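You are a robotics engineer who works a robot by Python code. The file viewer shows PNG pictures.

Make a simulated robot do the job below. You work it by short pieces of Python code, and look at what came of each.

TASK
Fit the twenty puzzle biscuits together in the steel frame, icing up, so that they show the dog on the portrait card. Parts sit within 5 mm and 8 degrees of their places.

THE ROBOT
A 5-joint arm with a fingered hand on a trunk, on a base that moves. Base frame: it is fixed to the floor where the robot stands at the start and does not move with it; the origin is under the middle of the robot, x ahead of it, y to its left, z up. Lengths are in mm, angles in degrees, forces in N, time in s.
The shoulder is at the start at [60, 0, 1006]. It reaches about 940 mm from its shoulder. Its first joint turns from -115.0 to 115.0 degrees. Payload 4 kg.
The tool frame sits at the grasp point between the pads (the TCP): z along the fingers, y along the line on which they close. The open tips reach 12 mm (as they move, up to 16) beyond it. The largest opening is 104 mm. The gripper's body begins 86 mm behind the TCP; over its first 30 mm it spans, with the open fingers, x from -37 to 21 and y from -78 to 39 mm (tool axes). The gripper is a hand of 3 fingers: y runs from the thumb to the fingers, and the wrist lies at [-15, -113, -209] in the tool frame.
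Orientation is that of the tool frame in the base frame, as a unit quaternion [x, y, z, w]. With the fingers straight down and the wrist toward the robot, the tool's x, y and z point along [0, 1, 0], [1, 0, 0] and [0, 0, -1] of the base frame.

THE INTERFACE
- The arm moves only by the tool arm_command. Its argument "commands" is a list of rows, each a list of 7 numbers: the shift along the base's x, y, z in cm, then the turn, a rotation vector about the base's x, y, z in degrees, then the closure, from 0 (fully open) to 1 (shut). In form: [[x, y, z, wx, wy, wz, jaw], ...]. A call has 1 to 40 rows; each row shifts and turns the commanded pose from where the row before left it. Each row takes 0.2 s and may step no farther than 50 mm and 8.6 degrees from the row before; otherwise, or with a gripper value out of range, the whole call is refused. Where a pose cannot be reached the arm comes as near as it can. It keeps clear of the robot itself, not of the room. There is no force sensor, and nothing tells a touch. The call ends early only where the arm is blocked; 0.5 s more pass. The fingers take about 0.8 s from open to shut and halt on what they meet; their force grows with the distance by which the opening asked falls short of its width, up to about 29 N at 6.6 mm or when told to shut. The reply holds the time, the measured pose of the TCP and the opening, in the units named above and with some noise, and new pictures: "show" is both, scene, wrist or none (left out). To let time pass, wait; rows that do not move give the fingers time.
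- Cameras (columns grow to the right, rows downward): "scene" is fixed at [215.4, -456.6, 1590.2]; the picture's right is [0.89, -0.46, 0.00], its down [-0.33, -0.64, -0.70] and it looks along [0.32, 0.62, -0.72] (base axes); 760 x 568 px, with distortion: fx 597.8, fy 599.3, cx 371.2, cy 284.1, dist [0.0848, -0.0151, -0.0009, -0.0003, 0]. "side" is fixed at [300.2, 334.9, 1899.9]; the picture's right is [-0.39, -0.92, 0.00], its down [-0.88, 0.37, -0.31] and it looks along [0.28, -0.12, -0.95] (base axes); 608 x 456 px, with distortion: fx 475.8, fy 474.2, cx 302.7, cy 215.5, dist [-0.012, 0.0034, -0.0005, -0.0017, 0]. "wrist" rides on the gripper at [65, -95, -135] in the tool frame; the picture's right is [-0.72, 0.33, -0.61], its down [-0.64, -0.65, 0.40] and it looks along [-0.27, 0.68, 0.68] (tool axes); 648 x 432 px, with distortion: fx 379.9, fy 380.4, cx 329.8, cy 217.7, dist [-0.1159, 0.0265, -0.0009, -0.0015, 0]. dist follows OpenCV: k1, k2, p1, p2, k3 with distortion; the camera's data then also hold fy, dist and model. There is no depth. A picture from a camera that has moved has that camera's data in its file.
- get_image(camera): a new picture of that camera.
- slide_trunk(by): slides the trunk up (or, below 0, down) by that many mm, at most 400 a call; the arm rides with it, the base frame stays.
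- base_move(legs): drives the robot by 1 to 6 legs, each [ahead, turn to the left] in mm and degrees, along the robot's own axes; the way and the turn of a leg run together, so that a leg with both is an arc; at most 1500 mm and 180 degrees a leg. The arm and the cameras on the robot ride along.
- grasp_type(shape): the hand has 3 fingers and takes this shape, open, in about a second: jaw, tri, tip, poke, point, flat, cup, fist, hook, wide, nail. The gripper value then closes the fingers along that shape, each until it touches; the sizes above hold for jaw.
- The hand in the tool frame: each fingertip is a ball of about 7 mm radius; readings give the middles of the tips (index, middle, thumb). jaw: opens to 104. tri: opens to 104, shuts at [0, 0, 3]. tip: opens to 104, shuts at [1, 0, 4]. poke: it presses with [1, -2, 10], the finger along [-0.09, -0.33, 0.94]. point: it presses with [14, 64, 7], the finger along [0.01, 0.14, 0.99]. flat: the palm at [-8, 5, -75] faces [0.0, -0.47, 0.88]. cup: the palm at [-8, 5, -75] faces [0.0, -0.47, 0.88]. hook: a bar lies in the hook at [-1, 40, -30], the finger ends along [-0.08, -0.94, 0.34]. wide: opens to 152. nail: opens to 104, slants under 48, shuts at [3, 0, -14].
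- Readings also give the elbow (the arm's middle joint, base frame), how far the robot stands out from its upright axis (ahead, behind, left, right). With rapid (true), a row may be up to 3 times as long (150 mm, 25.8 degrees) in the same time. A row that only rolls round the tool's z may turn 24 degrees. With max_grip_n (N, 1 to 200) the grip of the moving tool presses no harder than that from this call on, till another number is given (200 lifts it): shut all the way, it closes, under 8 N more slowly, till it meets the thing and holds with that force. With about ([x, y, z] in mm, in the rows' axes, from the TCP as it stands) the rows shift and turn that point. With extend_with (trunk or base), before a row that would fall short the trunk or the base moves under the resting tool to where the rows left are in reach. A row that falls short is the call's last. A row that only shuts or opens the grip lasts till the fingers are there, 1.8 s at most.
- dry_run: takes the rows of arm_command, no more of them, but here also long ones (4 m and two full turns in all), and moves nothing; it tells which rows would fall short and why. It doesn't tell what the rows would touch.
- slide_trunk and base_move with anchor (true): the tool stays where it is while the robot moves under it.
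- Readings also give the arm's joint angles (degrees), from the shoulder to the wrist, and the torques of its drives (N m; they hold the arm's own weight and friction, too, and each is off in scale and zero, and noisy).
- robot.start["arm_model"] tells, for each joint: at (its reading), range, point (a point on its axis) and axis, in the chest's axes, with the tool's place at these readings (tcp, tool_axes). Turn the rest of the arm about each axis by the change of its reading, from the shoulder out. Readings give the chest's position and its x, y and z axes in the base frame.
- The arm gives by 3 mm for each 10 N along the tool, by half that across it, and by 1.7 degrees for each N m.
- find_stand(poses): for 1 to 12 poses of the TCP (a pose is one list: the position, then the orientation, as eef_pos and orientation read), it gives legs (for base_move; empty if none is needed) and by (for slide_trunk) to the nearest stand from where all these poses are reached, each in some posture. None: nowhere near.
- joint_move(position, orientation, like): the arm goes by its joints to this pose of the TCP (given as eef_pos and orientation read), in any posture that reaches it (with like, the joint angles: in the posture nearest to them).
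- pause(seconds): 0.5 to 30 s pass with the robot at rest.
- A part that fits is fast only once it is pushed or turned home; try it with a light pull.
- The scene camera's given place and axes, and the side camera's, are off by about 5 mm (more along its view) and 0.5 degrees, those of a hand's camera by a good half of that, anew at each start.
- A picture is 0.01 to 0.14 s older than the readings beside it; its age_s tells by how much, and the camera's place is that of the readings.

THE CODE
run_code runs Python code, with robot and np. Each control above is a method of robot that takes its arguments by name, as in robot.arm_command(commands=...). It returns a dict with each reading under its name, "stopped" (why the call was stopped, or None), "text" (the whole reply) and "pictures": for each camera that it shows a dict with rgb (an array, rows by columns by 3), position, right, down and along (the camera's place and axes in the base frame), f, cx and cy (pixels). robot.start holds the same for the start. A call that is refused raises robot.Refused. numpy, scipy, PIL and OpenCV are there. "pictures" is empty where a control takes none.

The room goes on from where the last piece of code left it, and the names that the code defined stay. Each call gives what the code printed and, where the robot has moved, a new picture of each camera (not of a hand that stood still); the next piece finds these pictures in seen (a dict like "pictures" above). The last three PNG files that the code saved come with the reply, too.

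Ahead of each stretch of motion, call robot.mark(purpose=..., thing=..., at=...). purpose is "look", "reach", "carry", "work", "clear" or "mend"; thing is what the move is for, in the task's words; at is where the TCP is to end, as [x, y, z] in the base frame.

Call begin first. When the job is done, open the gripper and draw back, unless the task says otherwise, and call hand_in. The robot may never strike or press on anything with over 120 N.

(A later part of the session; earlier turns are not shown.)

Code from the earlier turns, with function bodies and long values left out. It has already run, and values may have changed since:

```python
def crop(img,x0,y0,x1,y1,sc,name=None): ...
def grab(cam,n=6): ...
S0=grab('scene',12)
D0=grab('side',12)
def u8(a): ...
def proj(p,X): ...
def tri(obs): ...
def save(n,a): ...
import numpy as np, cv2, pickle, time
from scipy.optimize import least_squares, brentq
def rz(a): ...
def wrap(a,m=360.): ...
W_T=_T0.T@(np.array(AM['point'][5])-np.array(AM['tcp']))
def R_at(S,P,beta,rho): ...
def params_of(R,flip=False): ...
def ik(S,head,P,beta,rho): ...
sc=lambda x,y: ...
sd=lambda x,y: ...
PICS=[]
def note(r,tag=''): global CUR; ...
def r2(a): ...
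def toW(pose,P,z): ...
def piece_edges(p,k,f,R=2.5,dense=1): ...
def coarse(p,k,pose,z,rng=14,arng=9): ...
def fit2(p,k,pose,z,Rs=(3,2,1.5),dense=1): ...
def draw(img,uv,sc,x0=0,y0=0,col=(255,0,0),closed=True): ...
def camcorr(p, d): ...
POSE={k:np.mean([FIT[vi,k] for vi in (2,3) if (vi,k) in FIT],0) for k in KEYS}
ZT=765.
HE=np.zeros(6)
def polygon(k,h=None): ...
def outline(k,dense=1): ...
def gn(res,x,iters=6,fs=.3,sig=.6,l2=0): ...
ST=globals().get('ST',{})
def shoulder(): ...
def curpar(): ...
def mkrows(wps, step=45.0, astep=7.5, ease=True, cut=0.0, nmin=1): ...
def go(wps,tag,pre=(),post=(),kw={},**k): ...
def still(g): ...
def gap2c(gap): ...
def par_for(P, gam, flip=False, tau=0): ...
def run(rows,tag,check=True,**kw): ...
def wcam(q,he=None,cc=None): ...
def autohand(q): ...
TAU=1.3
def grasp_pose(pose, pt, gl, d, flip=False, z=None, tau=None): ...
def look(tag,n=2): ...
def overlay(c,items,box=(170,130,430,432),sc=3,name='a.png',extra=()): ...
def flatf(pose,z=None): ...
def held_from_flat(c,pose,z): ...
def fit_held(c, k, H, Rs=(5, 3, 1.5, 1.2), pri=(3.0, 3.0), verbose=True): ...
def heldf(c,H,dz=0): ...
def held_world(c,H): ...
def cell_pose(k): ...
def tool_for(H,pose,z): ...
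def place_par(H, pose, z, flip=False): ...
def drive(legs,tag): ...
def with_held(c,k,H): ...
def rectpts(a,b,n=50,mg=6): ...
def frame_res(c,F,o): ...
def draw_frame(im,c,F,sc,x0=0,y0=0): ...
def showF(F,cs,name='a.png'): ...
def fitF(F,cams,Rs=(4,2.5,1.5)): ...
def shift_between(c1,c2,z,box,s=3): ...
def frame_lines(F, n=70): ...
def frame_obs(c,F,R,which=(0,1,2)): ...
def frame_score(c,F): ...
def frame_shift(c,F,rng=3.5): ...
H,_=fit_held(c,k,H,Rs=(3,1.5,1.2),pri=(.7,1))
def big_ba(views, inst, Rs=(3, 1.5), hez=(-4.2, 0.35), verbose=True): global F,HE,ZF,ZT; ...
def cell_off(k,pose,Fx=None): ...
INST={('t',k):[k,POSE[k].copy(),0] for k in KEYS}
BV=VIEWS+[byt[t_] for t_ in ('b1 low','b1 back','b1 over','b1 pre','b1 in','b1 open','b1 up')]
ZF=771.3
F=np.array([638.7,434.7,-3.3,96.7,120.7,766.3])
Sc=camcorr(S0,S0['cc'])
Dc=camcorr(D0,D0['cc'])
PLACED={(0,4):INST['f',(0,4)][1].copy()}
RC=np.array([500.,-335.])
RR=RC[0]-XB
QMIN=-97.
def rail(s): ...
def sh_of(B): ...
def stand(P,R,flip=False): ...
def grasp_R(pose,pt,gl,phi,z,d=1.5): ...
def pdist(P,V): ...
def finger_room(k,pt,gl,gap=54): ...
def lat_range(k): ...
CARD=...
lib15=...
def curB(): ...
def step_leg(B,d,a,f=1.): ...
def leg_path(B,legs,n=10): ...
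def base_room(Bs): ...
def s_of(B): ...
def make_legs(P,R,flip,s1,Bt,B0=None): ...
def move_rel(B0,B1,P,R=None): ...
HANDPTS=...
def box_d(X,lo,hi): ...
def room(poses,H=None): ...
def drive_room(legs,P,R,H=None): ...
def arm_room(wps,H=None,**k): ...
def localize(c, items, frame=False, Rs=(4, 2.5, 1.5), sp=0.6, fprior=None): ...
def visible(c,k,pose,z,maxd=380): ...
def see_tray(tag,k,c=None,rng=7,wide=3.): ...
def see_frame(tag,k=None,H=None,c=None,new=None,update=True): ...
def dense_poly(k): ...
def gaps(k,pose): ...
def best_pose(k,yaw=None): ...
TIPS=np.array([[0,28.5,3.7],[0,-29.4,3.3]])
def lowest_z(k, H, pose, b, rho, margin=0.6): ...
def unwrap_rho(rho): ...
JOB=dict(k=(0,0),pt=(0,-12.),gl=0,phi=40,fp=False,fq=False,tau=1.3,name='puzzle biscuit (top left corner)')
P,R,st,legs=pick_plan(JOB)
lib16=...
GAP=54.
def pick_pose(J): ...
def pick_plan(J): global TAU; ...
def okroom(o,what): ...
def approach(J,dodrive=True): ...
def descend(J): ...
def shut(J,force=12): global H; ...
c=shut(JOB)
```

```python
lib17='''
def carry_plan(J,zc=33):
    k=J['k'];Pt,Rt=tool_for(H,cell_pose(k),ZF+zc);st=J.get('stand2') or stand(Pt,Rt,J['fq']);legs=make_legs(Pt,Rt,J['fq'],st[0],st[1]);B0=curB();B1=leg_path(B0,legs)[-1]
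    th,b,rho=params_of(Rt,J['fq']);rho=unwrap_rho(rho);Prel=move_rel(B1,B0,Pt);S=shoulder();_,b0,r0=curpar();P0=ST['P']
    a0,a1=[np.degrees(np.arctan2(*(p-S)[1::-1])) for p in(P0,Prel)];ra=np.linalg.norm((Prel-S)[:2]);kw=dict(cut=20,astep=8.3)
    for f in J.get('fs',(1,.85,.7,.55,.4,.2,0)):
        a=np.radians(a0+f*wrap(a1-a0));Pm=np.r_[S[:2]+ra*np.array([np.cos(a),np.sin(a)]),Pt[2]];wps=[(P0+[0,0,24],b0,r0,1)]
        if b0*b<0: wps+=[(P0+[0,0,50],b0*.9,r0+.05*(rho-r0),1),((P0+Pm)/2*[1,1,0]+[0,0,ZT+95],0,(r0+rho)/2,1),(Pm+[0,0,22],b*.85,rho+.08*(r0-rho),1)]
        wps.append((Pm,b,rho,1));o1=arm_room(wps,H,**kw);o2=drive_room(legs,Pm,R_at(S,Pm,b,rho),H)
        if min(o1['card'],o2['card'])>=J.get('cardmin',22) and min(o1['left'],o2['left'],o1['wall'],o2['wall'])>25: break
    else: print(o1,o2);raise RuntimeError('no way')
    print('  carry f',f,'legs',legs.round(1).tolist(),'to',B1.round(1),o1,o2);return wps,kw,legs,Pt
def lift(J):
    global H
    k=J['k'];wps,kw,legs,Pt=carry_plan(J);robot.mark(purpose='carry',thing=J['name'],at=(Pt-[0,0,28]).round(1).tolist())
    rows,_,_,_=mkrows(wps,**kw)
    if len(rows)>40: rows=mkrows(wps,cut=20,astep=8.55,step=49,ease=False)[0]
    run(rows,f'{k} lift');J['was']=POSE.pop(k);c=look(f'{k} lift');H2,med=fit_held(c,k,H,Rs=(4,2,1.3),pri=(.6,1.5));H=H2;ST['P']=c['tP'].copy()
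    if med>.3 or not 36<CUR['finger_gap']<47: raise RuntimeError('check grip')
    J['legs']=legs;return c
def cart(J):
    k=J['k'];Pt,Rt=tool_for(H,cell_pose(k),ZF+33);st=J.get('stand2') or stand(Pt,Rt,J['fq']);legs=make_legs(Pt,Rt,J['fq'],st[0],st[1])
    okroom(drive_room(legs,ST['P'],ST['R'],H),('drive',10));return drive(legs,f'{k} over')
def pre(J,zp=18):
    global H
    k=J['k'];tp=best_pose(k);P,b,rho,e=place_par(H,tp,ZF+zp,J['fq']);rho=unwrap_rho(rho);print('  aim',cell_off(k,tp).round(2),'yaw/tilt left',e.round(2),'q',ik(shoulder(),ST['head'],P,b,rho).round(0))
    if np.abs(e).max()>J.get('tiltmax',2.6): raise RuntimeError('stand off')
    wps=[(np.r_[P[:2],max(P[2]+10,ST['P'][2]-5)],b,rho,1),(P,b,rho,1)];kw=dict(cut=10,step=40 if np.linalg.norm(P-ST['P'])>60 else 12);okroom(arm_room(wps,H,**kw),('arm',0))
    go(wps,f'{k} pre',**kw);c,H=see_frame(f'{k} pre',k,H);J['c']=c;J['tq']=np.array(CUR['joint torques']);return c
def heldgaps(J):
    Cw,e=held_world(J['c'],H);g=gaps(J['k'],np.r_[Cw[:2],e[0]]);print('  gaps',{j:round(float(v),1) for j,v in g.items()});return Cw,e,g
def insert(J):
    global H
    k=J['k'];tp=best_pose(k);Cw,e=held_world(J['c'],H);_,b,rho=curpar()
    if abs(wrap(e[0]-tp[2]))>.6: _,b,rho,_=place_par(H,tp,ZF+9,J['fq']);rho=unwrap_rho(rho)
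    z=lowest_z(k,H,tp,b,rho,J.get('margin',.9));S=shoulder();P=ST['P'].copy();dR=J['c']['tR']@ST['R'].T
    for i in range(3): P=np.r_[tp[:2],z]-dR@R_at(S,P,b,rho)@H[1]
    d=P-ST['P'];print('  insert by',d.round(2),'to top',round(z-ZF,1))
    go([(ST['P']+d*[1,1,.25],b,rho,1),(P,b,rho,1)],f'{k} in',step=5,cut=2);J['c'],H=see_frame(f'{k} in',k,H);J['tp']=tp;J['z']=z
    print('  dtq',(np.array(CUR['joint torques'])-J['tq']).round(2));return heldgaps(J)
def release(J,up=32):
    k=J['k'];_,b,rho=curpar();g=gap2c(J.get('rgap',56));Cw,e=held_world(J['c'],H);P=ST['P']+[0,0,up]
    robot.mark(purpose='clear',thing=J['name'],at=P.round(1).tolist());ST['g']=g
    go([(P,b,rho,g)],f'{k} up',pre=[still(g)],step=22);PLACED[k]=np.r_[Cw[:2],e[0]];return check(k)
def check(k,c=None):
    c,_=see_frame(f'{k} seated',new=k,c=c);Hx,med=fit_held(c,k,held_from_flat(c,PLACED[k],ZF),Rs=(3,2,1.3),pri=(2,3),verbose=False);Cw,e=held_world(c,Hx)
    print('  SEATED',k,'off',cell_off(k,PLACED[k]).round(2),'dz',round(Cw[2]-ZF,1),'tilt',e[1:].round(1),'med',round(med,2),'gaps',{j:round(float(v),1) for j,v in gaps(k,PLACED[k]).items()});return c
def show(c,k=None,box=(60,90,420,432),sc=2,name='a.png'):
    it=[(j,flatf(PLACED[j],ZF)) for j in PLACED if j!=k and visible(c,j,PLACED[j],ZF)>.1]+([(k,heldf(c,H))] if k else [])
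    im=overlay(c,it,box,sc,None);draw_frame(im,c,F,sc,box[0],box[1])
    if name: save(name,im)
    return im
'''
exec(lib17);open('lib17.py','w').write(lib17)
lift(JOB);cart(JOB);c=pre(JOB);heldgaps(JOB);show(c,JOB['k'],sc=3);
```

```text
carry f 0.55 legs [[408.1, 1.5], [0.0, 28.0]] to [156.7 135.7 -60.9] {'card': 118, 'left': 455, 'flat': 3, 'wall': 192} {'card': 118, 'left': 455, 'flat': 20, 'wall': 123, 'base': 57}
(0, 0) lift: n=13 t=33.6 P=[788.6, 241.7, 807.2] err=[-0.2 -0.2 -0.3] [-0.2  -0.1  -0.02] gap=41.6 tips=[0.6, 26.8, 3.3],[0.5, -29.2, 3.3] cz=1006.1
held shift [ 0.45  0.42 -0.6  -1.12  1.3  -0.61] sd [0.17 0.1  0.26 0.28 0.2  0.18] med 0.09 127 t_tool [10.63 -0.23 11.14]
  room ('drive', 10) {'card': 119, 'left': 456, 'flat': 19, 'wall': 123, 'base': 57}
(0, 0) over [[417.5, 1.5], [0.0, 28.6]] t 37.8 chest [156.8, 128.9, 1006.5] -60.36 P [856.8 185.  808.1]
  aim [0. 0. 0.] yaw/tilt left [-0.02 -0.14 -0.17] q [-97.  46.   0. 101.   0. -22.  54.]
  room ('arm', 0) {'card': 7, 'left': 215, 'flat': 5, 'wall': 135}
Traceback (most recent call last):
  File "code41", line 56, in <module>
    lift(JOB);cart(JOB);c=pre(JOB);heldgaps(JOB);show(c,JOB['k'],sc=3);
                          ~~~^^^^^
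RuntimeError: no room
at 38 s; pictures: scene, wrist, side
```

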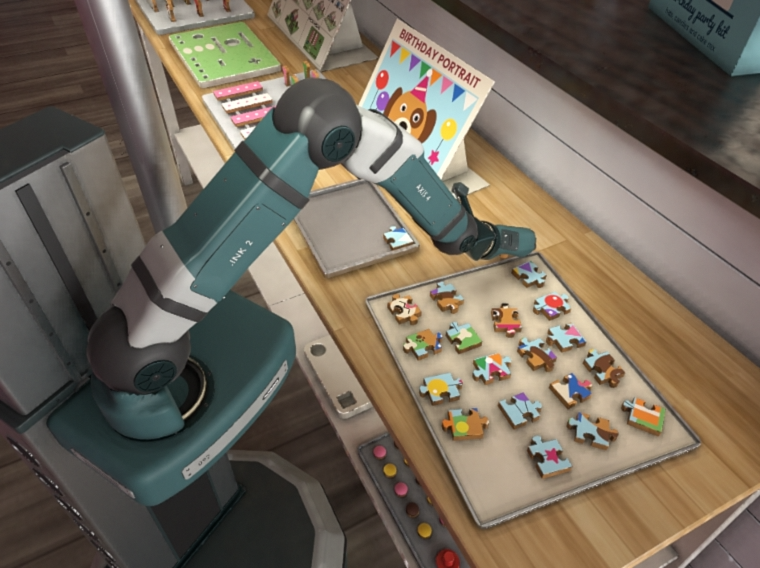

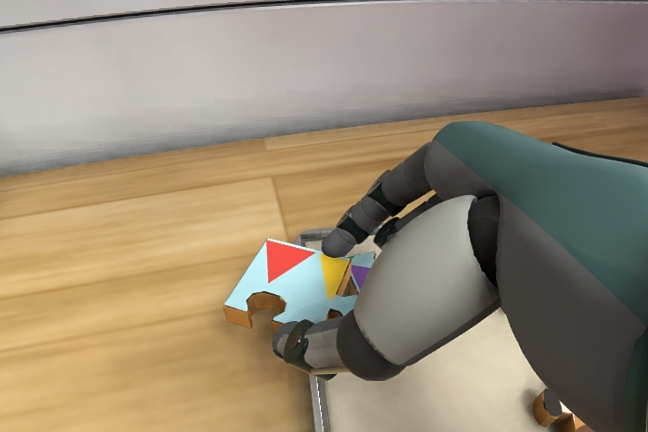

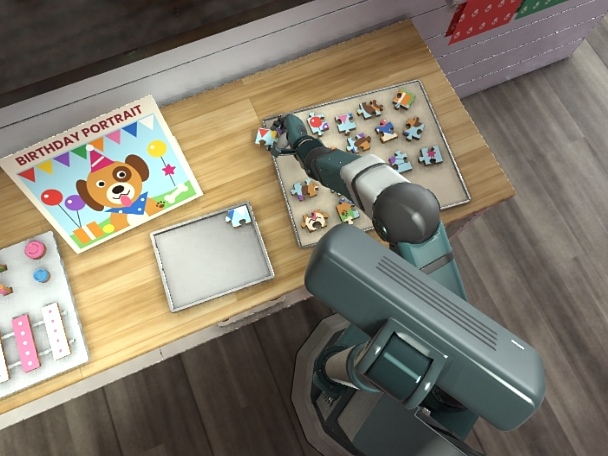

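```python
lib18='''
def pre(J,zp=18):
    global H
    k=J['k'];tp=best_pose(k);P,b,rho,e=place_par(H,tp,ZF+zp,J['fq']);rho=unwrap_rho(rho);print('  aim',cell_off(k,tp).round(2),'yaw/tilt left',e.round(2),'q',ik(shoulder(),ST['head'],P,b,rho).round(0))
    if np.abs(e).max()>J.get('tiltmax',2.6): raise RuntimeError('stand off')
    P0=ST['P'];far=np.linalg.norm(P-P0)>60;wps=[(np.r_[P[:2],max(P[2]+10,P0[2]-5)],b,rho,1),(P,b,rho,1)];kw=dict(cut=10,step=40 if far else 12)
    if far and arm_room(wps,H,**kw)['card']<22: wps=[(np.array([min(P[0]+15,725),350,P0[2]]),b,rho,1)]+wps;kw['cut']=25
    okroom(arm_room(wps,H,**kw),('arm',0))
    go(wps,f'{k} pre',**kw);c,H=see_frame(f'{k} pre',k,H);J['c']=c;J['tq']=np.array(CUR['joint torques']);return c
'''
exec(lib18);open('lib18.py','w').write(lib18)
c=pre(JOB);heldgaps(JOB);show(c,JOB['k'],sc=3);
```

```text
aim [0. 0. 0.] yaw/tilt left [-0.02 -0.14 -0.17] q [-97.  46.   0. 101.   0. -22.  54.]
  room ('arm', 0) {'card': 44, 'left': 215, 'flat': 5, 'wall': 140}
(0, 0) pre: n=11 t=40.4 P=[714.3, 512.5, 791.3] err=[ 1.7  0.5 -1.5] [-0.16  0.14  0.11] gap=0.0 tips=[2.7, 4.7, 5.3],[-0.3, -7.2, 2.4] cz=1006.5
  (0, 0) pre: cc=[-0.1  1.7  0.6] sd=[0.54 0.26 0.52] med=0.05 nf=41 np=0  held off=[1.29 1.55 0.03] z=17.7 tilt=[-0.  -0.7]
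  gaps {'far': 0.4, 'left': 0.1}
at 40 s; pictures: scene, wrist, side, a.png
```

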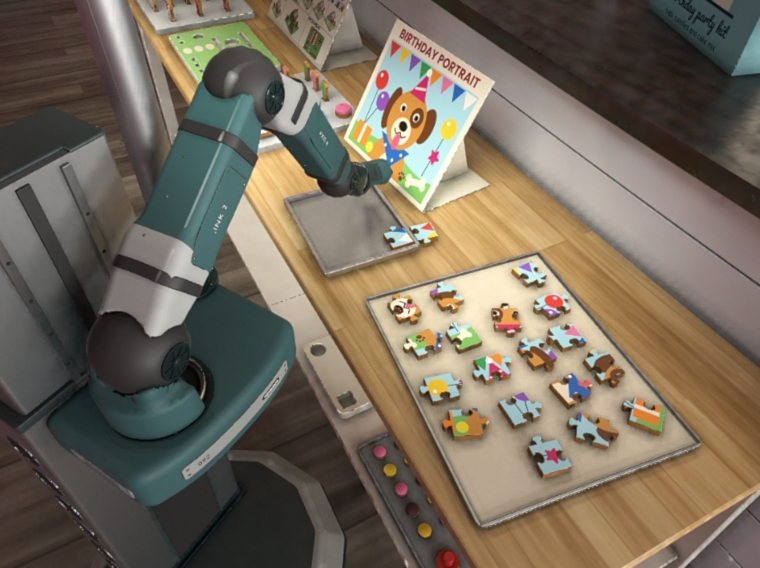

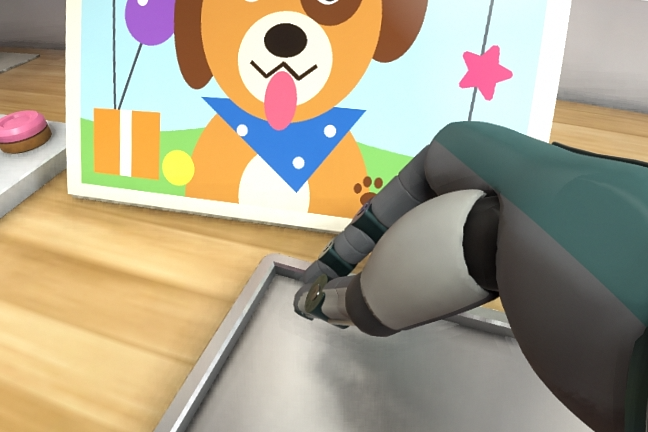

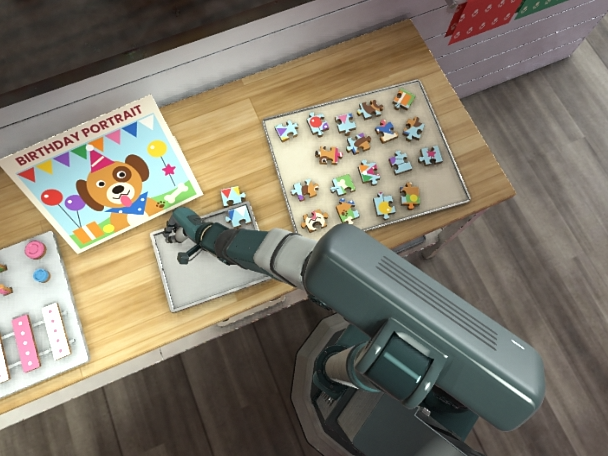

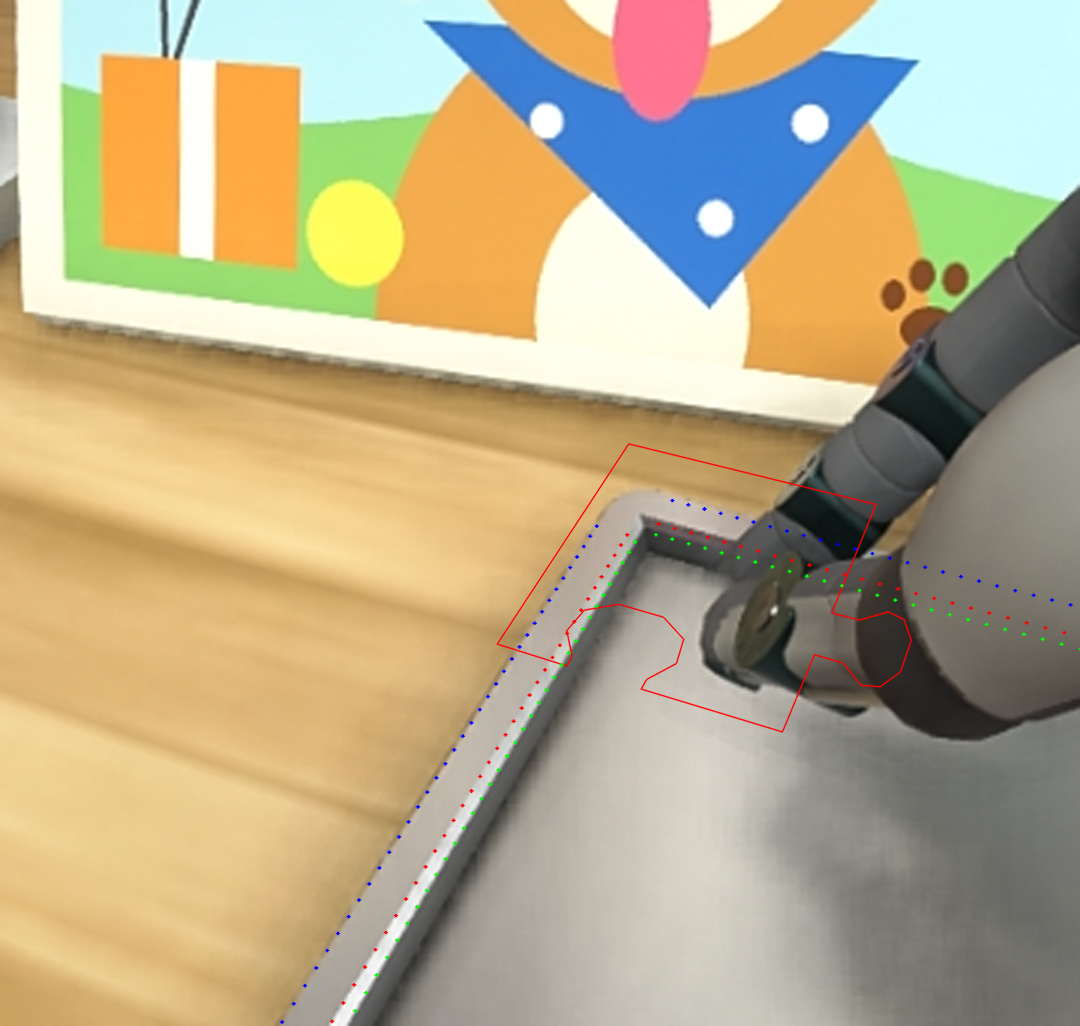

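```python
byt={q['tag']:q for q in PICS};k=(0,0);ims=[]
Hh=JOB['H0']
for t_ in ('(0, 0) shut','(0, 0) lift','(0, 0) over'):
    c_=wcam(byt[t_]);Hh,_=fit_held(c_,k,Hh,Rs=(4,2,1.3),pri=(2,3));print(t_,c_['read']['finger_gap'],[(-(Hh[0].T@(t-Hh[1]))[2]).round(2) for t in TIPS])
    ims.append(overlay(c_,[(k,heldf(c_,JOB['H0']))],box=(215,215,375,385),sc=4,name=None))
save('a.png',np.hstack(ims))
Sn=camcorr(grab('scene',3),S0['cc']);Dn=camcorr(grab('side',3),D0['cc'])
for cam in (Sn,Dn):
    sc_,ps=coarse(cam,k,np.array([765,335,-3.]),ZT-5,rng=25,arng=24);print(sc_,fit2(cam,k,ps,ZT-5),fit2(cam,(0,4),PLACED[(0,4)],ZF)[0]-PLACED[(0,4)])
save('b.png',np.hstack([crop(u8(Sn['rgb']),375,200,455,265,8),crop(u8(Dn['rgb']),195,172,275,237,8)]))
```

```text
held shift [ 0.14  0.08 -0.23  0.12 -0.12 -0.04] sd [0.19 0.1  0.29 0.31 0.21 0.17] med 0.07 126 t_tool [10.61 -0.53 10.64]
(0, 0) shut 42.0 [np.float64(1.17), np.float64(1.47)]
held shift [ 0.48  0.43 -0.64 -1.09  1.31 -0.58] sd [0.2  0.11 0.3  0.3  0.21 0.18] med 0.09 127 t_tool [10.53 -0.06 11.42]
(0, 0) lift 41.6 [np.float64(0.13), np.float64(1.75)]
held shift [ 0.29  0.16 -0.38 -0.04  0.19  0.12] sd [0.2  0.12 0.3  0.3  0.21 0.18] med 0.11 127 t_tool [10.39  0.22 11.82]
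(0, 0) over 41.6 [np.float64(-0.34), np.float64(1.48)]
0.90758145 (array([764.633, 338.285,  -9.585]), np.float64(0.14664969636102757), np.int64(95)) [-0.287 -0.318 -0.264]
0.9022988 (array([764.332, 337.56 ,  -9.063]), np.float64(0.0878418676539272), np.int64(95)) [ 0.072 -0.052 -0.012]
at 40 s; pictures: a.png, b.png
```

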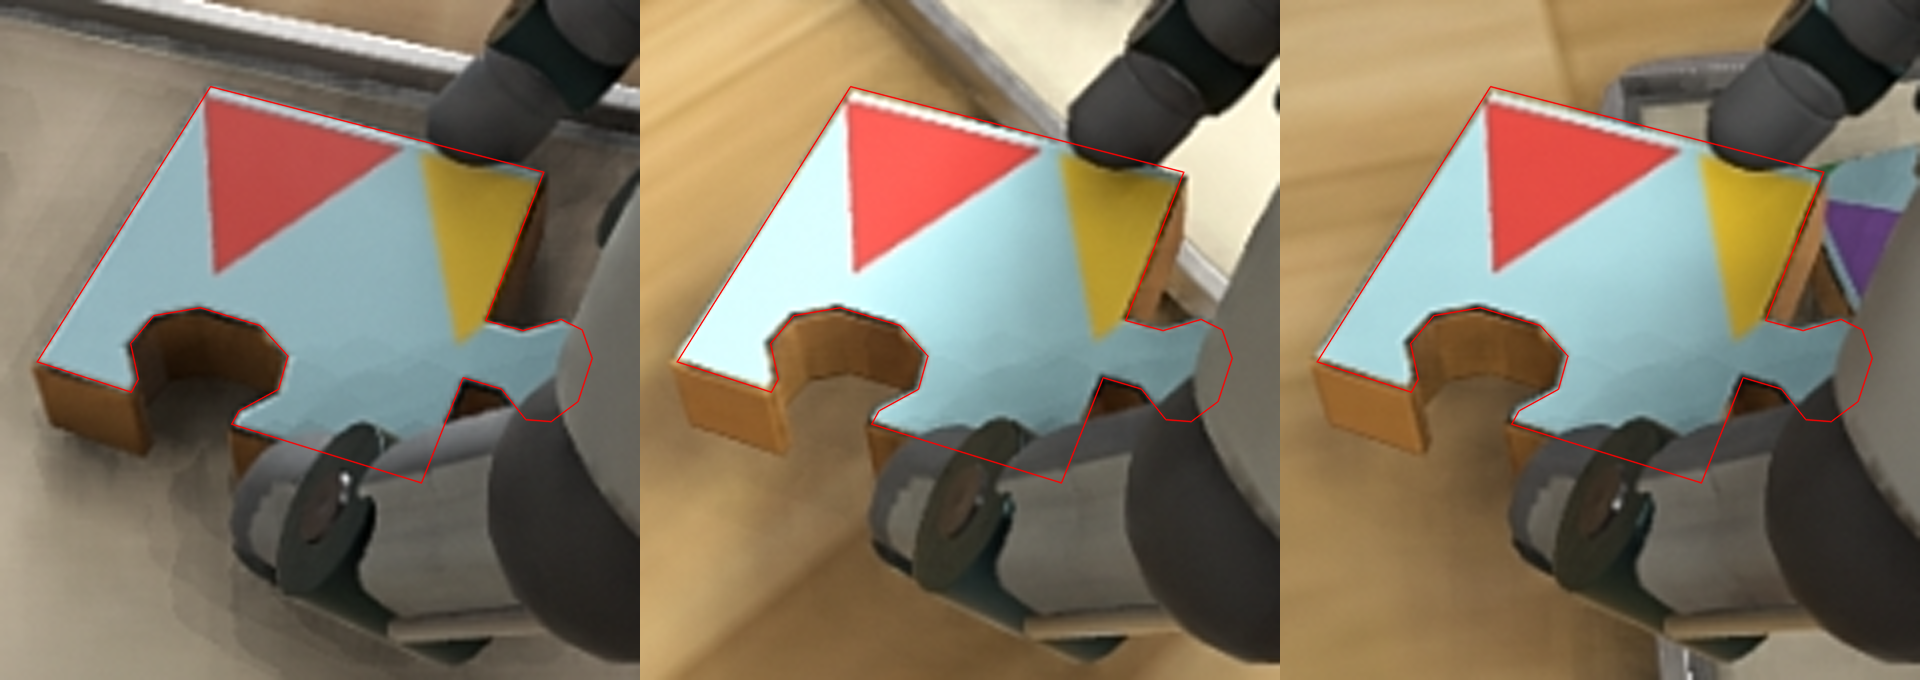

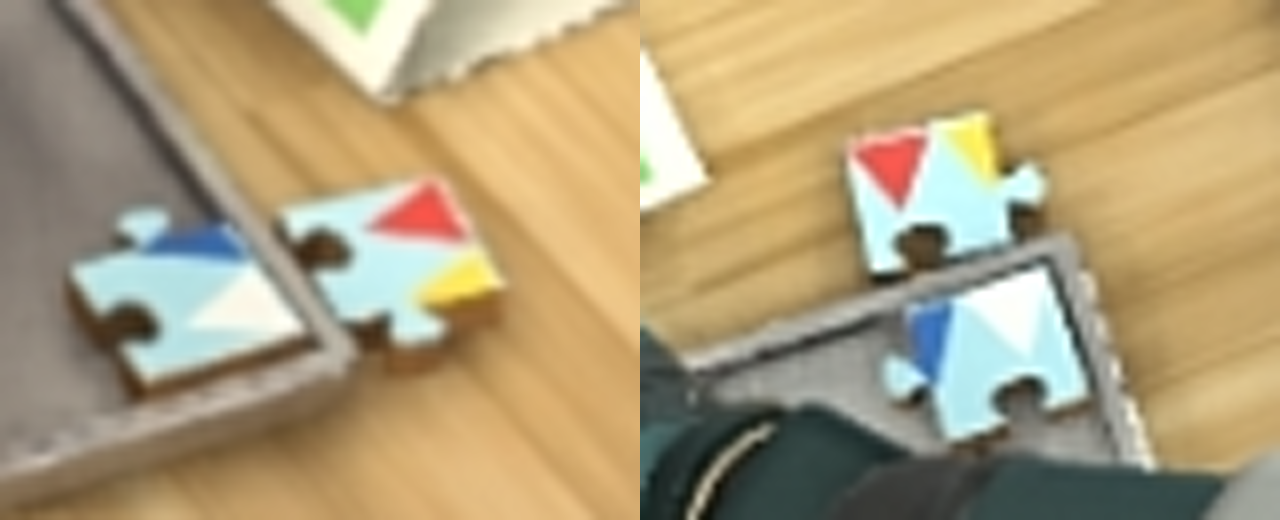

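```python
k=(0,0);LP=np.array([764.5,338.,-9.3]);ZL=764.5;cempty=wcam(PICS[-1])
TC=np.array([2.7,4.7,5.3])
phi,th,b,rho=par_for(np.array([785,326,770.]),-7.,False,1.3);print(phi,th,b,rho)
def tip_to(X,b,rho,t=TC):
    P=np.array(X,float)
    for i in range(3): P=np.array(X,float)-R_at(shoulder(),P,b,rho)@t
    return P
Xd=toW(LP,np.array([7.,-2.5]),ZL+7);Ph=tip_to(Xd+[0,0,14],b,rho)
wps=[(np.array([718,470,803.]),b+2,rho+8,1),(np.array([735,365,803.]),b,rho,1),(Ph+[0,0,8],b,rho,1),(Ph,b,rho,1)];okroom(arm_room(wps,cut=20),('arm',-3))
robot.mark(purpose='mend',thing=JOB['name'],at=(Ph-[0,0,15]).round(1).tolist())
go(wps,'mend hover',cut=20,step=40)
c=look('mend hover');c,po=localize(c,{(0,4):((0,4),PLACED[(0,4)],ZF,.25,.3)},frame=True);ST['P']=c['tP'].copy();print(c['cc'],c['sd'],c['nframe'],c['cnt'])
ps=fit2(c,k,LP,ZL,Rs=(5,3,1.5),dense=2);Hx,_=fit_held(c,k,held_from_flat(c,ps[0],ZL),Rs=(2,1.3),pri=(3,1));print(ps,held_world(c,Hx),CUR['joint torques'])
im=show(c,box=(100,130,420,432),sc=3,name=None);draw(im,proj(c,heldf(c,Hx)(polygon(k))),3,100,130);save('a.png',im)
```

```text
22.972661342777258 19.75060674562611 43.82286890659641 34.29585938880874
  room ('arm', -3) {'card': 44, 'left': 266, 'flat': 4, 'wall': 204}
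mend hover: n=7 t=42.3 P=[766.3, 327.6, 789.2] err=[ 0.5 -2.8 -0. ] [-0.13 -0.2   0.02] gap=0.0 tips=[1.8, 2.7, 4.5],[-0.8, -6.7, 3.2] cz=1006.5
[-0.129  1.578 -0.026  0.001  0.003 -0.005] [0.135 0.157 0.31 ] 146 {(0, 4): 46}
held shift [-0.41 -0.13  0.81  0.19  0.1   0.03] sd [0.2  0.06 0.36 0.5  0.29 0.16] med 0.08 119 t_tool [-2.22 -3.61 24.27]
(array([763.948, 337.236,  -9.508]), np.float64(0.13019984747952462), np.int64(119)) (array([763.519, 337.178, 765.306]), array([-9.476,  0.103,  0.193])) [0.5, -17.43, 0.42, -5.2, 0.1, -0.91, -0.02]
at 42 s; pictures: scene, wrist, side, a.png
```

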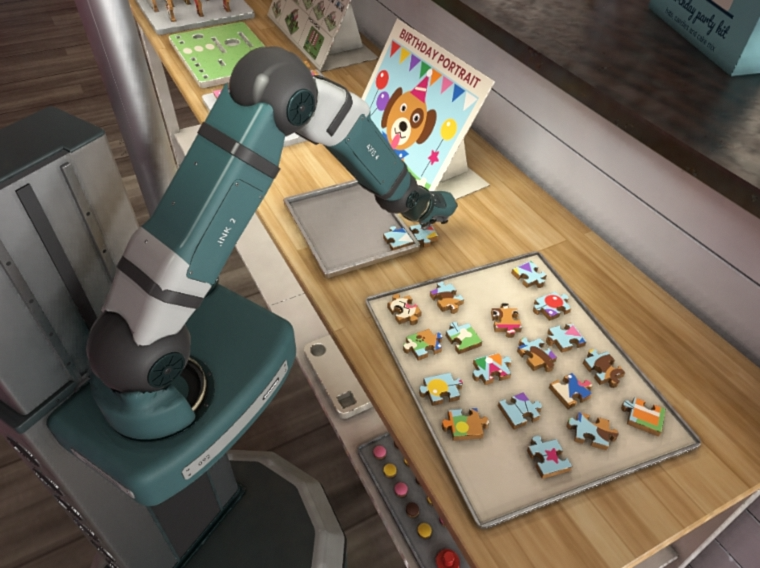

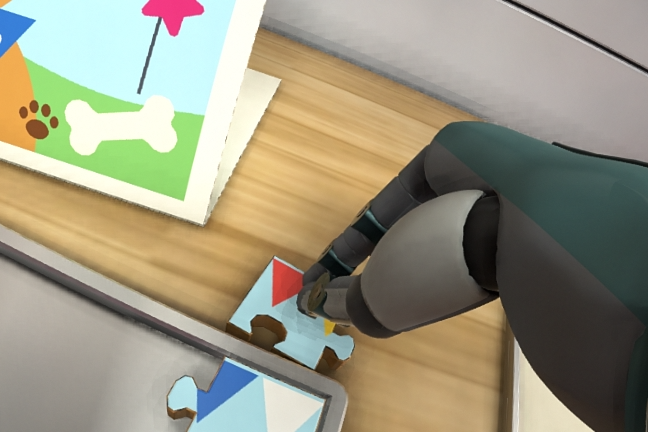

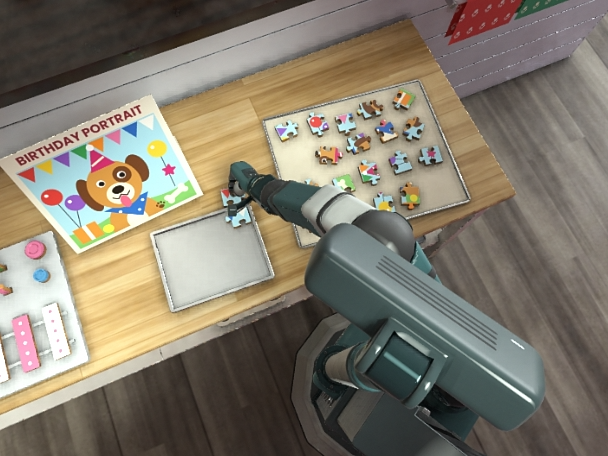

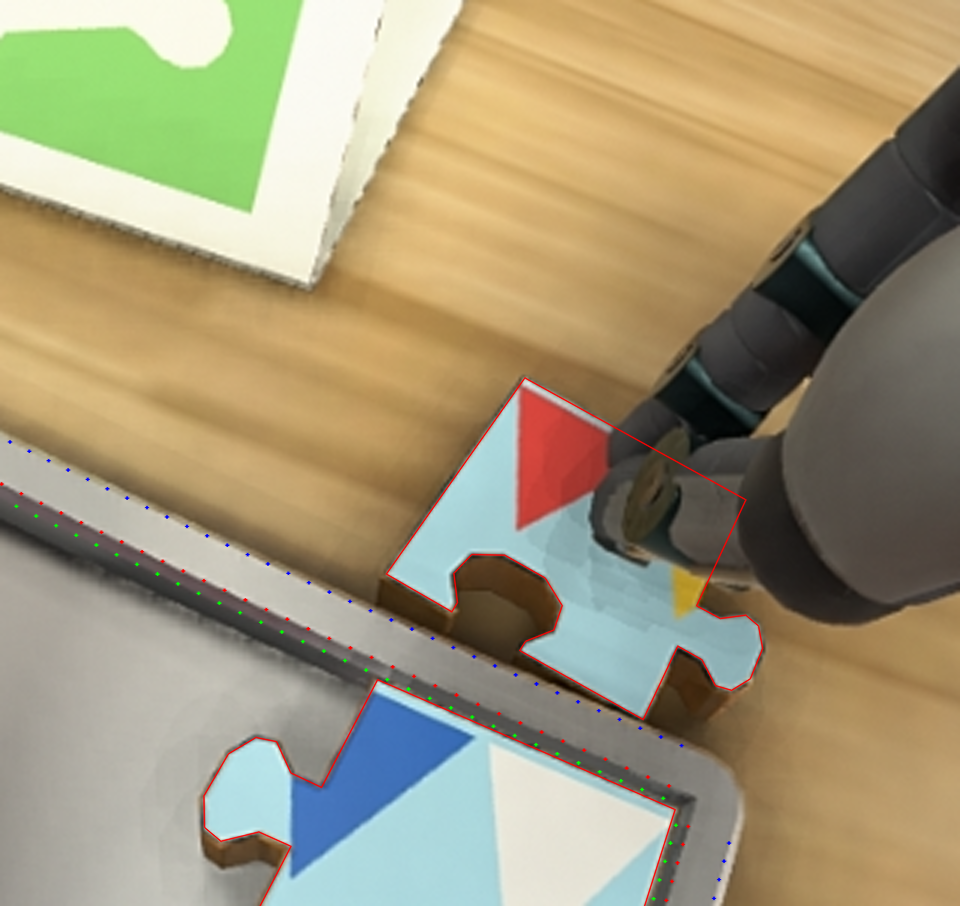

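```python
LP=np.array([763.7,337.2,-9.5]);ZL=765.0;TC=np.array([2.2,3.7,4.9])
Xd=toW(LP,np.array([8.,-2.5]),ZL+7-1.6);Pd=tip_to(Xd,b,rho,TC);tq0=np.array(CUR['joint torques'])
go([(Pd,b,rho,1)],'mend touch',step=7);print(np.array(CUR['joint torques'])-tq0)
c=look('mend touch');c,po=localize(c,{(0,4):((0,4),PLACED[(0,4)],ZF,.25,.3)},frame=True);print(c['tP'],Pd,fit2(c,k,LP,ZL,Rs=(4,2,1.5),dense=2))
```

```text
mend touch: n=4 t=43.3 P=[766.2, 328.7, 777.3] err=[-0.8 -1.2  3.3] [-0.04 -0.27  0.  ] gap=0.0 tips=[2.5, 4.1, 4.5],[-1.4, -5.3, 3.5] cz=1006.6
[-0.11  4.02 -0.23  1.42  0.    0.68 -0.06]
[766.238 329.2   777.288] [766.998 329.901 773.968] (array([763.902, 337.372,  -9.457]), np.float64(0.0814362609489648), np.int64(116))
at 43 s; pictures: scene, wrist, side
```

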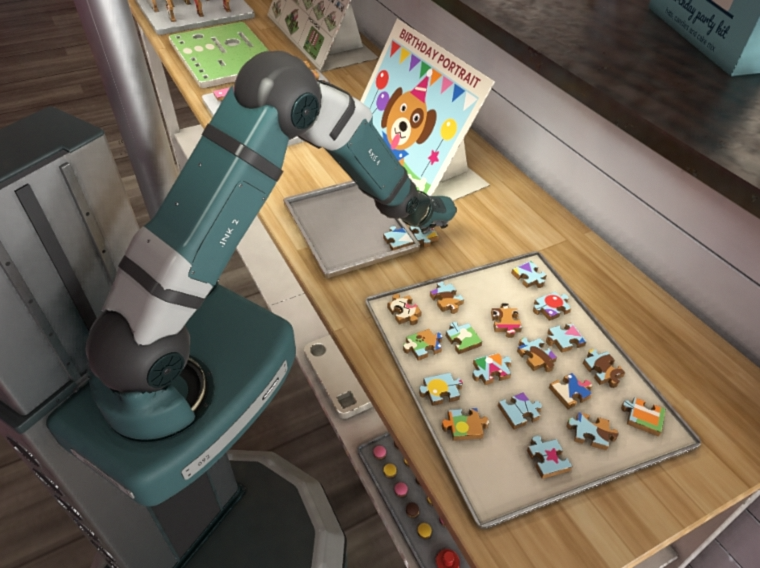

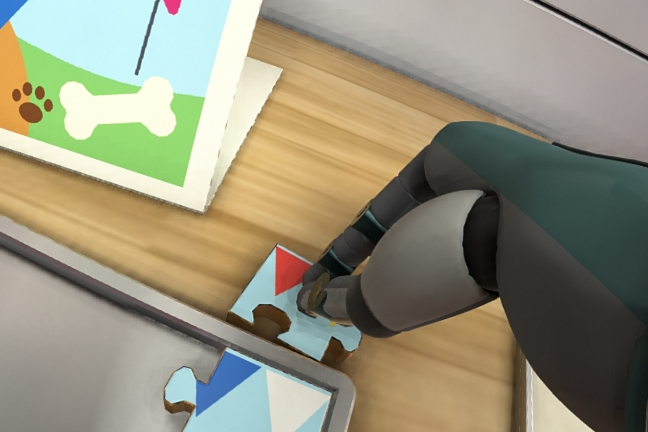

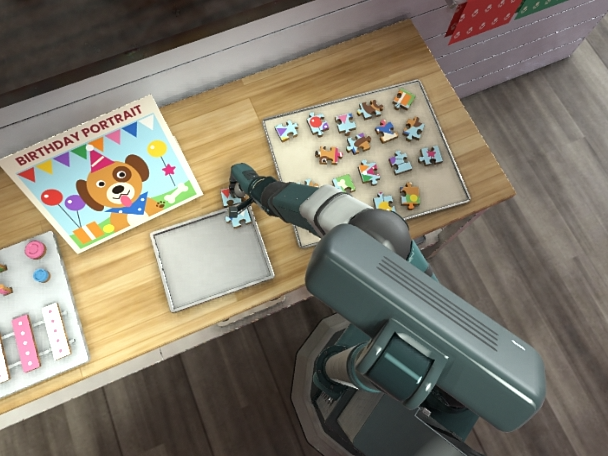

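```python
robot.mark(purpose='mend',thing=JOB['name'],at=[784,324,766])
P0=ST['P'].copy();r=go([(P0+[4,0,1],b,rho,1),(P0+[23,-1.5,1],b,rho,1)],'mend slide',step=8);print(np.array(CUR['joint torques'])-tq0)
c=look('mend slide');c,po=localize(c,{(0,4):((0,4),PLACED[(0,4)],ZF,.25,.3)},frame=True)
sc_,ps=coarse(c,k,LP+[20,-1,0],ZL,rng=22,arng=18);ps=fit2(c,k,ps,ZL,Rs=(5,3,1.5),dense=2);print(sc_,ps,c['tP'])
im=show(c,box=(100,130,420,432),sc=2,name=None);draw(im,proj(c,toW(ps[0],polygon(k),ZL)),2,100,130);save('a.png',im)
```

```text
mend slide: n=5 t=44.6 P=[788.5, 328.3, 777.4] err=[-1.5 -0.1  2.4] [-0.1  -0.03  0.06] gap=0.0 tips=[1.9, 2.9, 3.9],[-1.4, -5.3, 3.5] cz=1006.5
[ 0.06  0.97 -0.22  0.01  0.05  0.23 -0.01]
0.8575993 (array([765.994, 337.402,  -9.533]), np.float64(0.08567877875618504), np.int64(133)) [789.13  328.516 777.124]
at 45 s; pictures: scene, wrist, side, a.png
```

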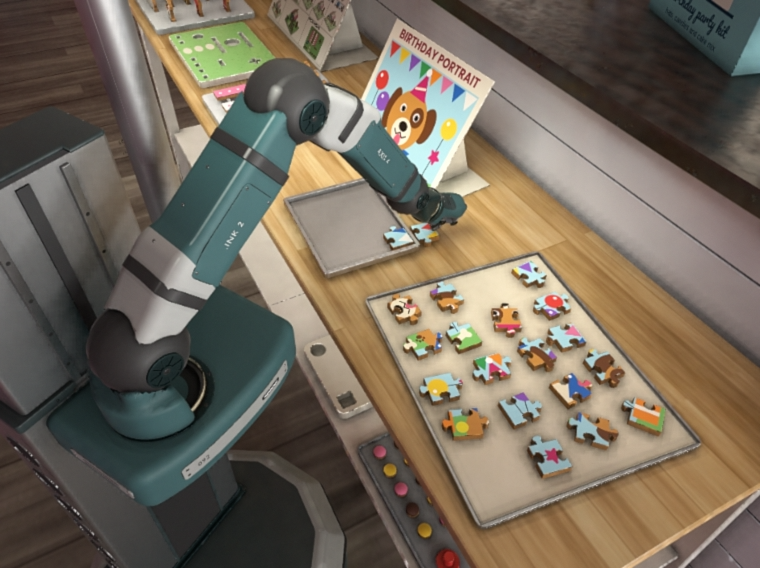

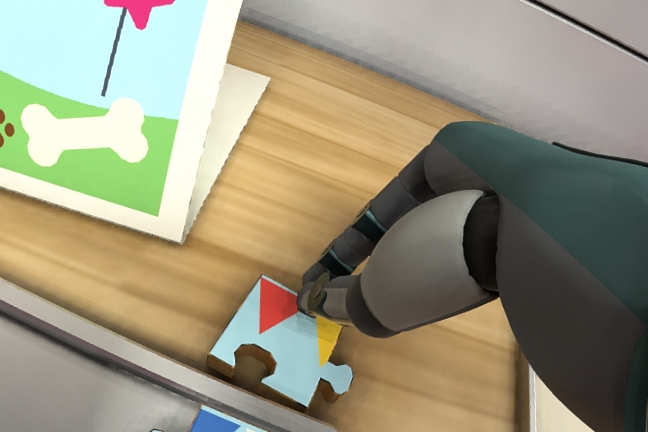

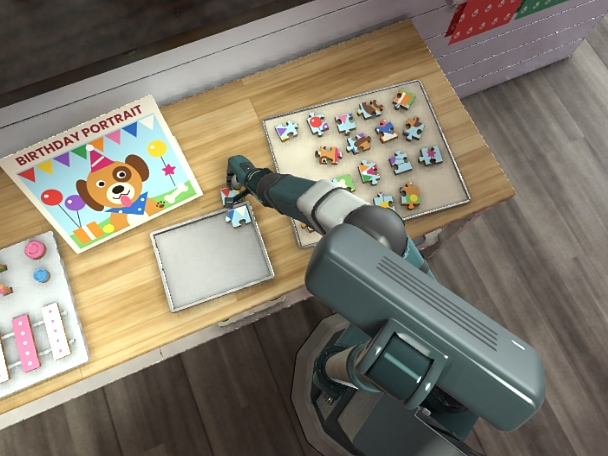

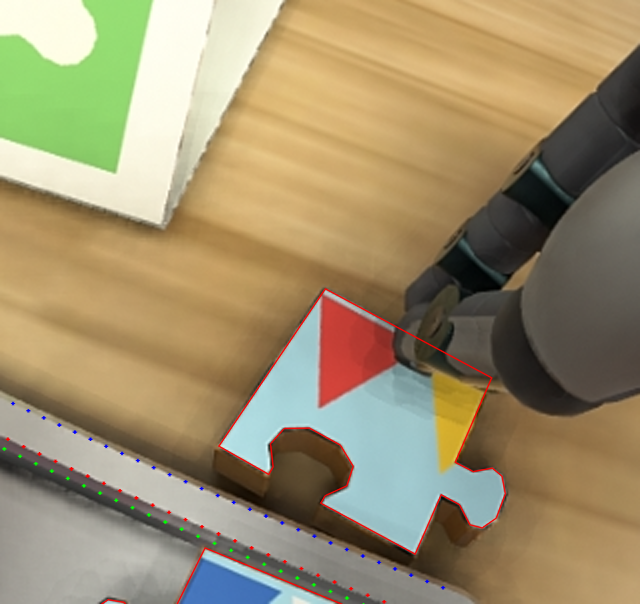

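```python
LP=ps[0].copy();TH=np.array([0.3,-34.6,3.0]);g=gap2c(54)
Xs=toW(LP,np.array([-17.6,5.]),ZL+3.0);Ps=tip_to(Xs,b,rho,TH);ST['P']=np.r_[c['tP'][:2],ST['P'][2]+.5]
robot.mark(purpose='mend',thing=JOB['name'],at=Ps.round(1).tolist())
go([(ST['P']+[0,0,8],b,rho,1),(Ps+[0,0,12],b,rho,g)],'mend hook',step=10,post=[still(g)])
c=look('mend hook');c,po=localize(c,{(0,4):((0,4),PLACED[(0,4)],ZF,.25,.3)},frame=True);ST['P']=c['tP'].copy();ps=fit2(c,k,LP,ZL,Rs=(5,3,1.5),dense=2);print(ps,c['tP'],Ps,CUR['joint torques'])
LP=ps[0].copy();Xs=toW(LP,np.array([-17.6,5.]),ZL+3.0);Ps=tip_to(Xs,b,rho,TH);tq0=np.array(CUR['joint torques'])
go([(Ps+[0,0,7],b,rho,g),(Ps,b,rho,g),(Ps+[21,-8,0],b,rho,g)],'mend push',step=7,cut=2);print(np.array(CUR['joint torques'])-tq0)
c=look('mend push');c,po=localize(c,{(0,4):((0,4),PLACED[(0,4)],ZF,.25,.3)},frame=True);ST['P']=c['tP'].copy()
sc_,ps=coarse(c,k,LP+[18,-6,0],ZL,rng=22,arng=24);ps=fit2(c,k,ps,ZL,Rs=(5,3,1.5),dense=2);print(sc_,ps,c['tP'])
im=show(c,box=(100,130,420,432),sc=2,name=None);draw(im,proj(c,toW(ps[0],polygon(k),ZL)),2,100,130);save('a.png',im)
```

```text
mend hook: n=5 t=46.1 P=[783.7, 338.2, 781.6] err=[ 0.  -2.1 -1.8] [-0.03  0.05 -0.27] gap=52.2 tips=[-0.4, 33.3, 4.2],[0.8, -35.0, 3.3] cz=1006.5
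(array([765.713, 336.37 ,  -9.6  ]), np.float64(0.17009368853415063), np.int64(122)) [784.562 338.599 783.351] [783.675 340.338 771.43 ] [-0.02, -18.11, 0.03, -5.85, 0.1, -0.81, 0.01]
mend push: n=7 t=47.7 P=[804.5, 333.5, 771.9] err=[0.1 2.2 0.5] [-0.06  0.21 -0.12] gap=53.1 tips=[-0.4, 33.3, 4.2],[0.8, -35.0, 3.3] cz=1006.5
[ 0.52 -0.32  0.18 -0.06  0.01  0.07  0.02]
0.32530767 (array([784.605, 329.558, -10.868]), np.float64(0.0985230003366997), np.int64(111)) [804.017 331.725 771.606]
at 48 s; pictures: scene, wrist, side, a.png
```

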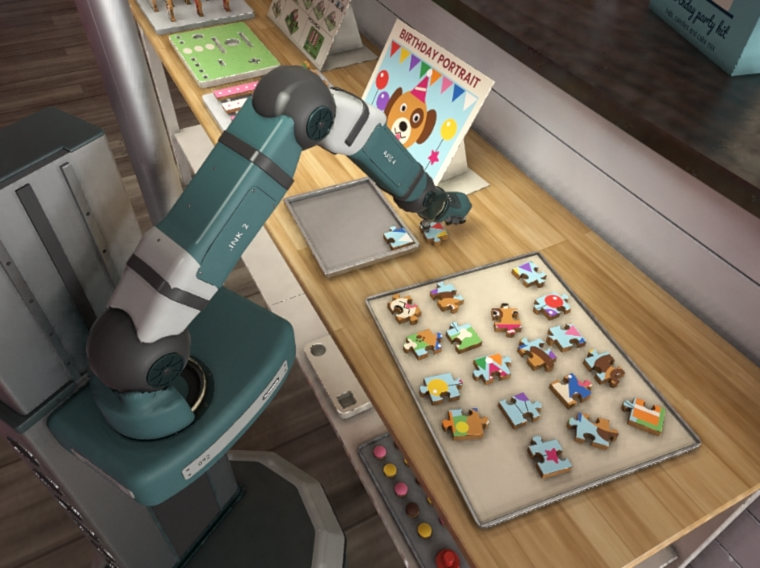

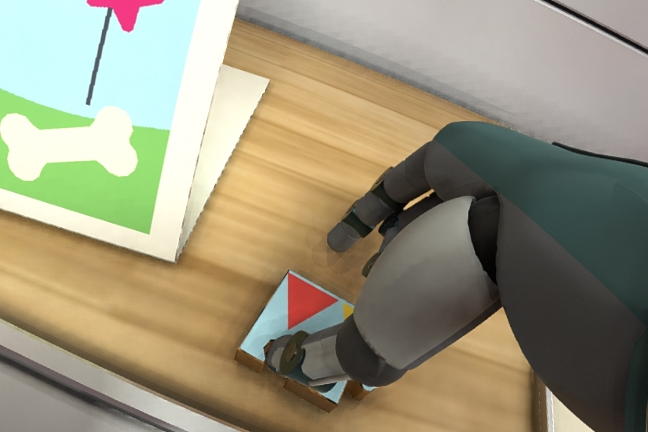

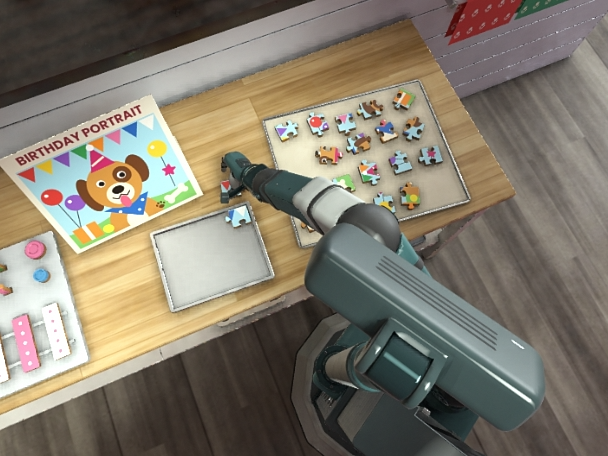

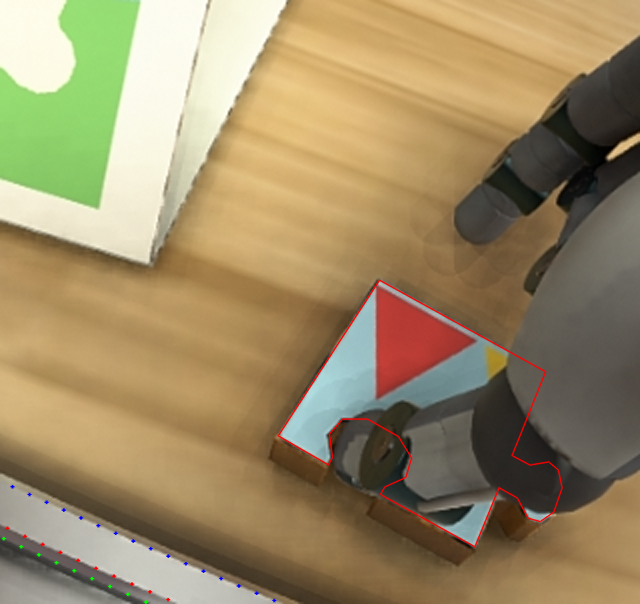

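```python
LP=ps[0].copy();byt={q['tag']:q for q in PICS}
v=byt['(0, 0) hover'];v['obs']=[('t',j) for j in [(0,0),(2,4),(2,3),(2,0)]]
v=byt['(0, 0) down'];v['obs']=[('t',j) for j in [(0,0),(2,4),(2,3),(2,0)]]
v=byt['(0, 0) pre'];v['obs']=[];v['frame']=True;v['mask']=autohand(v);v['cc']=np.zeros(6)
for t_ in('mend hover','mend touch'): v=byt[t_];v['obs']=[('f',(0,4))];v['frame']=True
BV+=[byt[t_] for t_ in('(0, 0) hover','(0, 0) down','(0, 0) pre','mend hover','mend touch')]
sv=(HE.copy(),ZT,ZF,F.copy());big_ba(BV,INST,Rs=(3,2,1.4),hez=(-2,5));print([ (v.get('tag'),v['cc'][:3].round(1).tolist()) for v in BV[2:]])
big_ba(BV,INST,Rs=(1.4,),hez=(-4,.8));print(cell_off((0,4),INST['f',(0,4)][1]),sv)
c_=wcam(byt['(0, 0) pre']);im=crop(u8(c_['rgb']),140,235,330,432,4);draw_frame(im,c_,F,4,140,235);im2=crop(u8(c_['rgb']),420,270,560,380,6);draw_frame(im2,c_,F,6,420,270)
save('a.png',np.hstack([im,cv2.copyMakeBorder(im2,0,im.shape[0]-im2.shape[0],0,0,0)]))
```

```text
HE [-0.414  3.55  -1.06   0.257 -0.284 -0.066] ZT 766.9443330537996 ZF 771.116750599134 F [637.518 435.74   -3.36   97.263 121.272 766.123] 
sd [0.285 0.348 0.717 0.049 0.036 0.037 0.671 0.65  0.489 0.374 0.059 0.283 0.283 0.656] 
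med [0.08 0.06 0.15 0.16 0.15 0.12 0.12 0.08 0.05 0.06 0.04 0.09 0.11 0.12 0.12 0.05 0.08 0.07]
[('rail', [-0.9, -0.3, 0.7]), ('tip shape', [-0.7, -0.2, 0.2]), ('b1 way', [-0.3, -0.3, 0.0]), ('b1 hover', [-0.0, -0.6, 0.3]), ('b1 low', [0.1, 0.4, -0.8]), ('b1 back', [-0.4, -0.4, -0.6]), ('b1 over', [0.6, 0.5, 0.8]), ('b1 pre', [0.4, -0.1, -0.1]), ('b1 in', [0.2, 0.3, -0.2]), ('b1 open', [0.1, 0.1, 0.2]), ('b1 up', [-0.0, 0.5, -0.7]), ('(0, 0) hover', [0.2, -0.1, -0.0]), ('(0, 0) down', [0.5, -0.1, 0.6]), ('(0, 0) pre', [-0.2, -0.5, -0.4]), ('mend hover', [-0.1, 0.8, -0.1]), ('mend touch', [0.2, 0.1, -0.1])]
HE [-0.366  3.355 -2.432  0.284 -0.283 -0.084] ZT 768.1444011043582 ZF 772.1448046438599 F [637.005 435.875  -3.331  97.066 121.072 767.136] 
sd [0.285 0.341 0.538 0.048 0.036 0.037 0.531 0.528 0.457 0.37  0.058 0.272 0.272 0.538] 
med [0.07 0.06 0.16 0.16 0.15 0.13 0.13 0.09 0.05 0.06 0.04 0.09 0.11 0.12 0.12 0.05 0.07 0.07]
[-1.135  0.087 -0.317] (array([ 0.095,  3.644, -3.979,  0.321, -0.297, -0.128]), np.float64(769.4701257077506), np.float64(773.3590175530089), array([636.018, 435.52 ,  -3.254,  96.7  , 120.7  , 768.429]))
at 48 s; pictures: a.png
```

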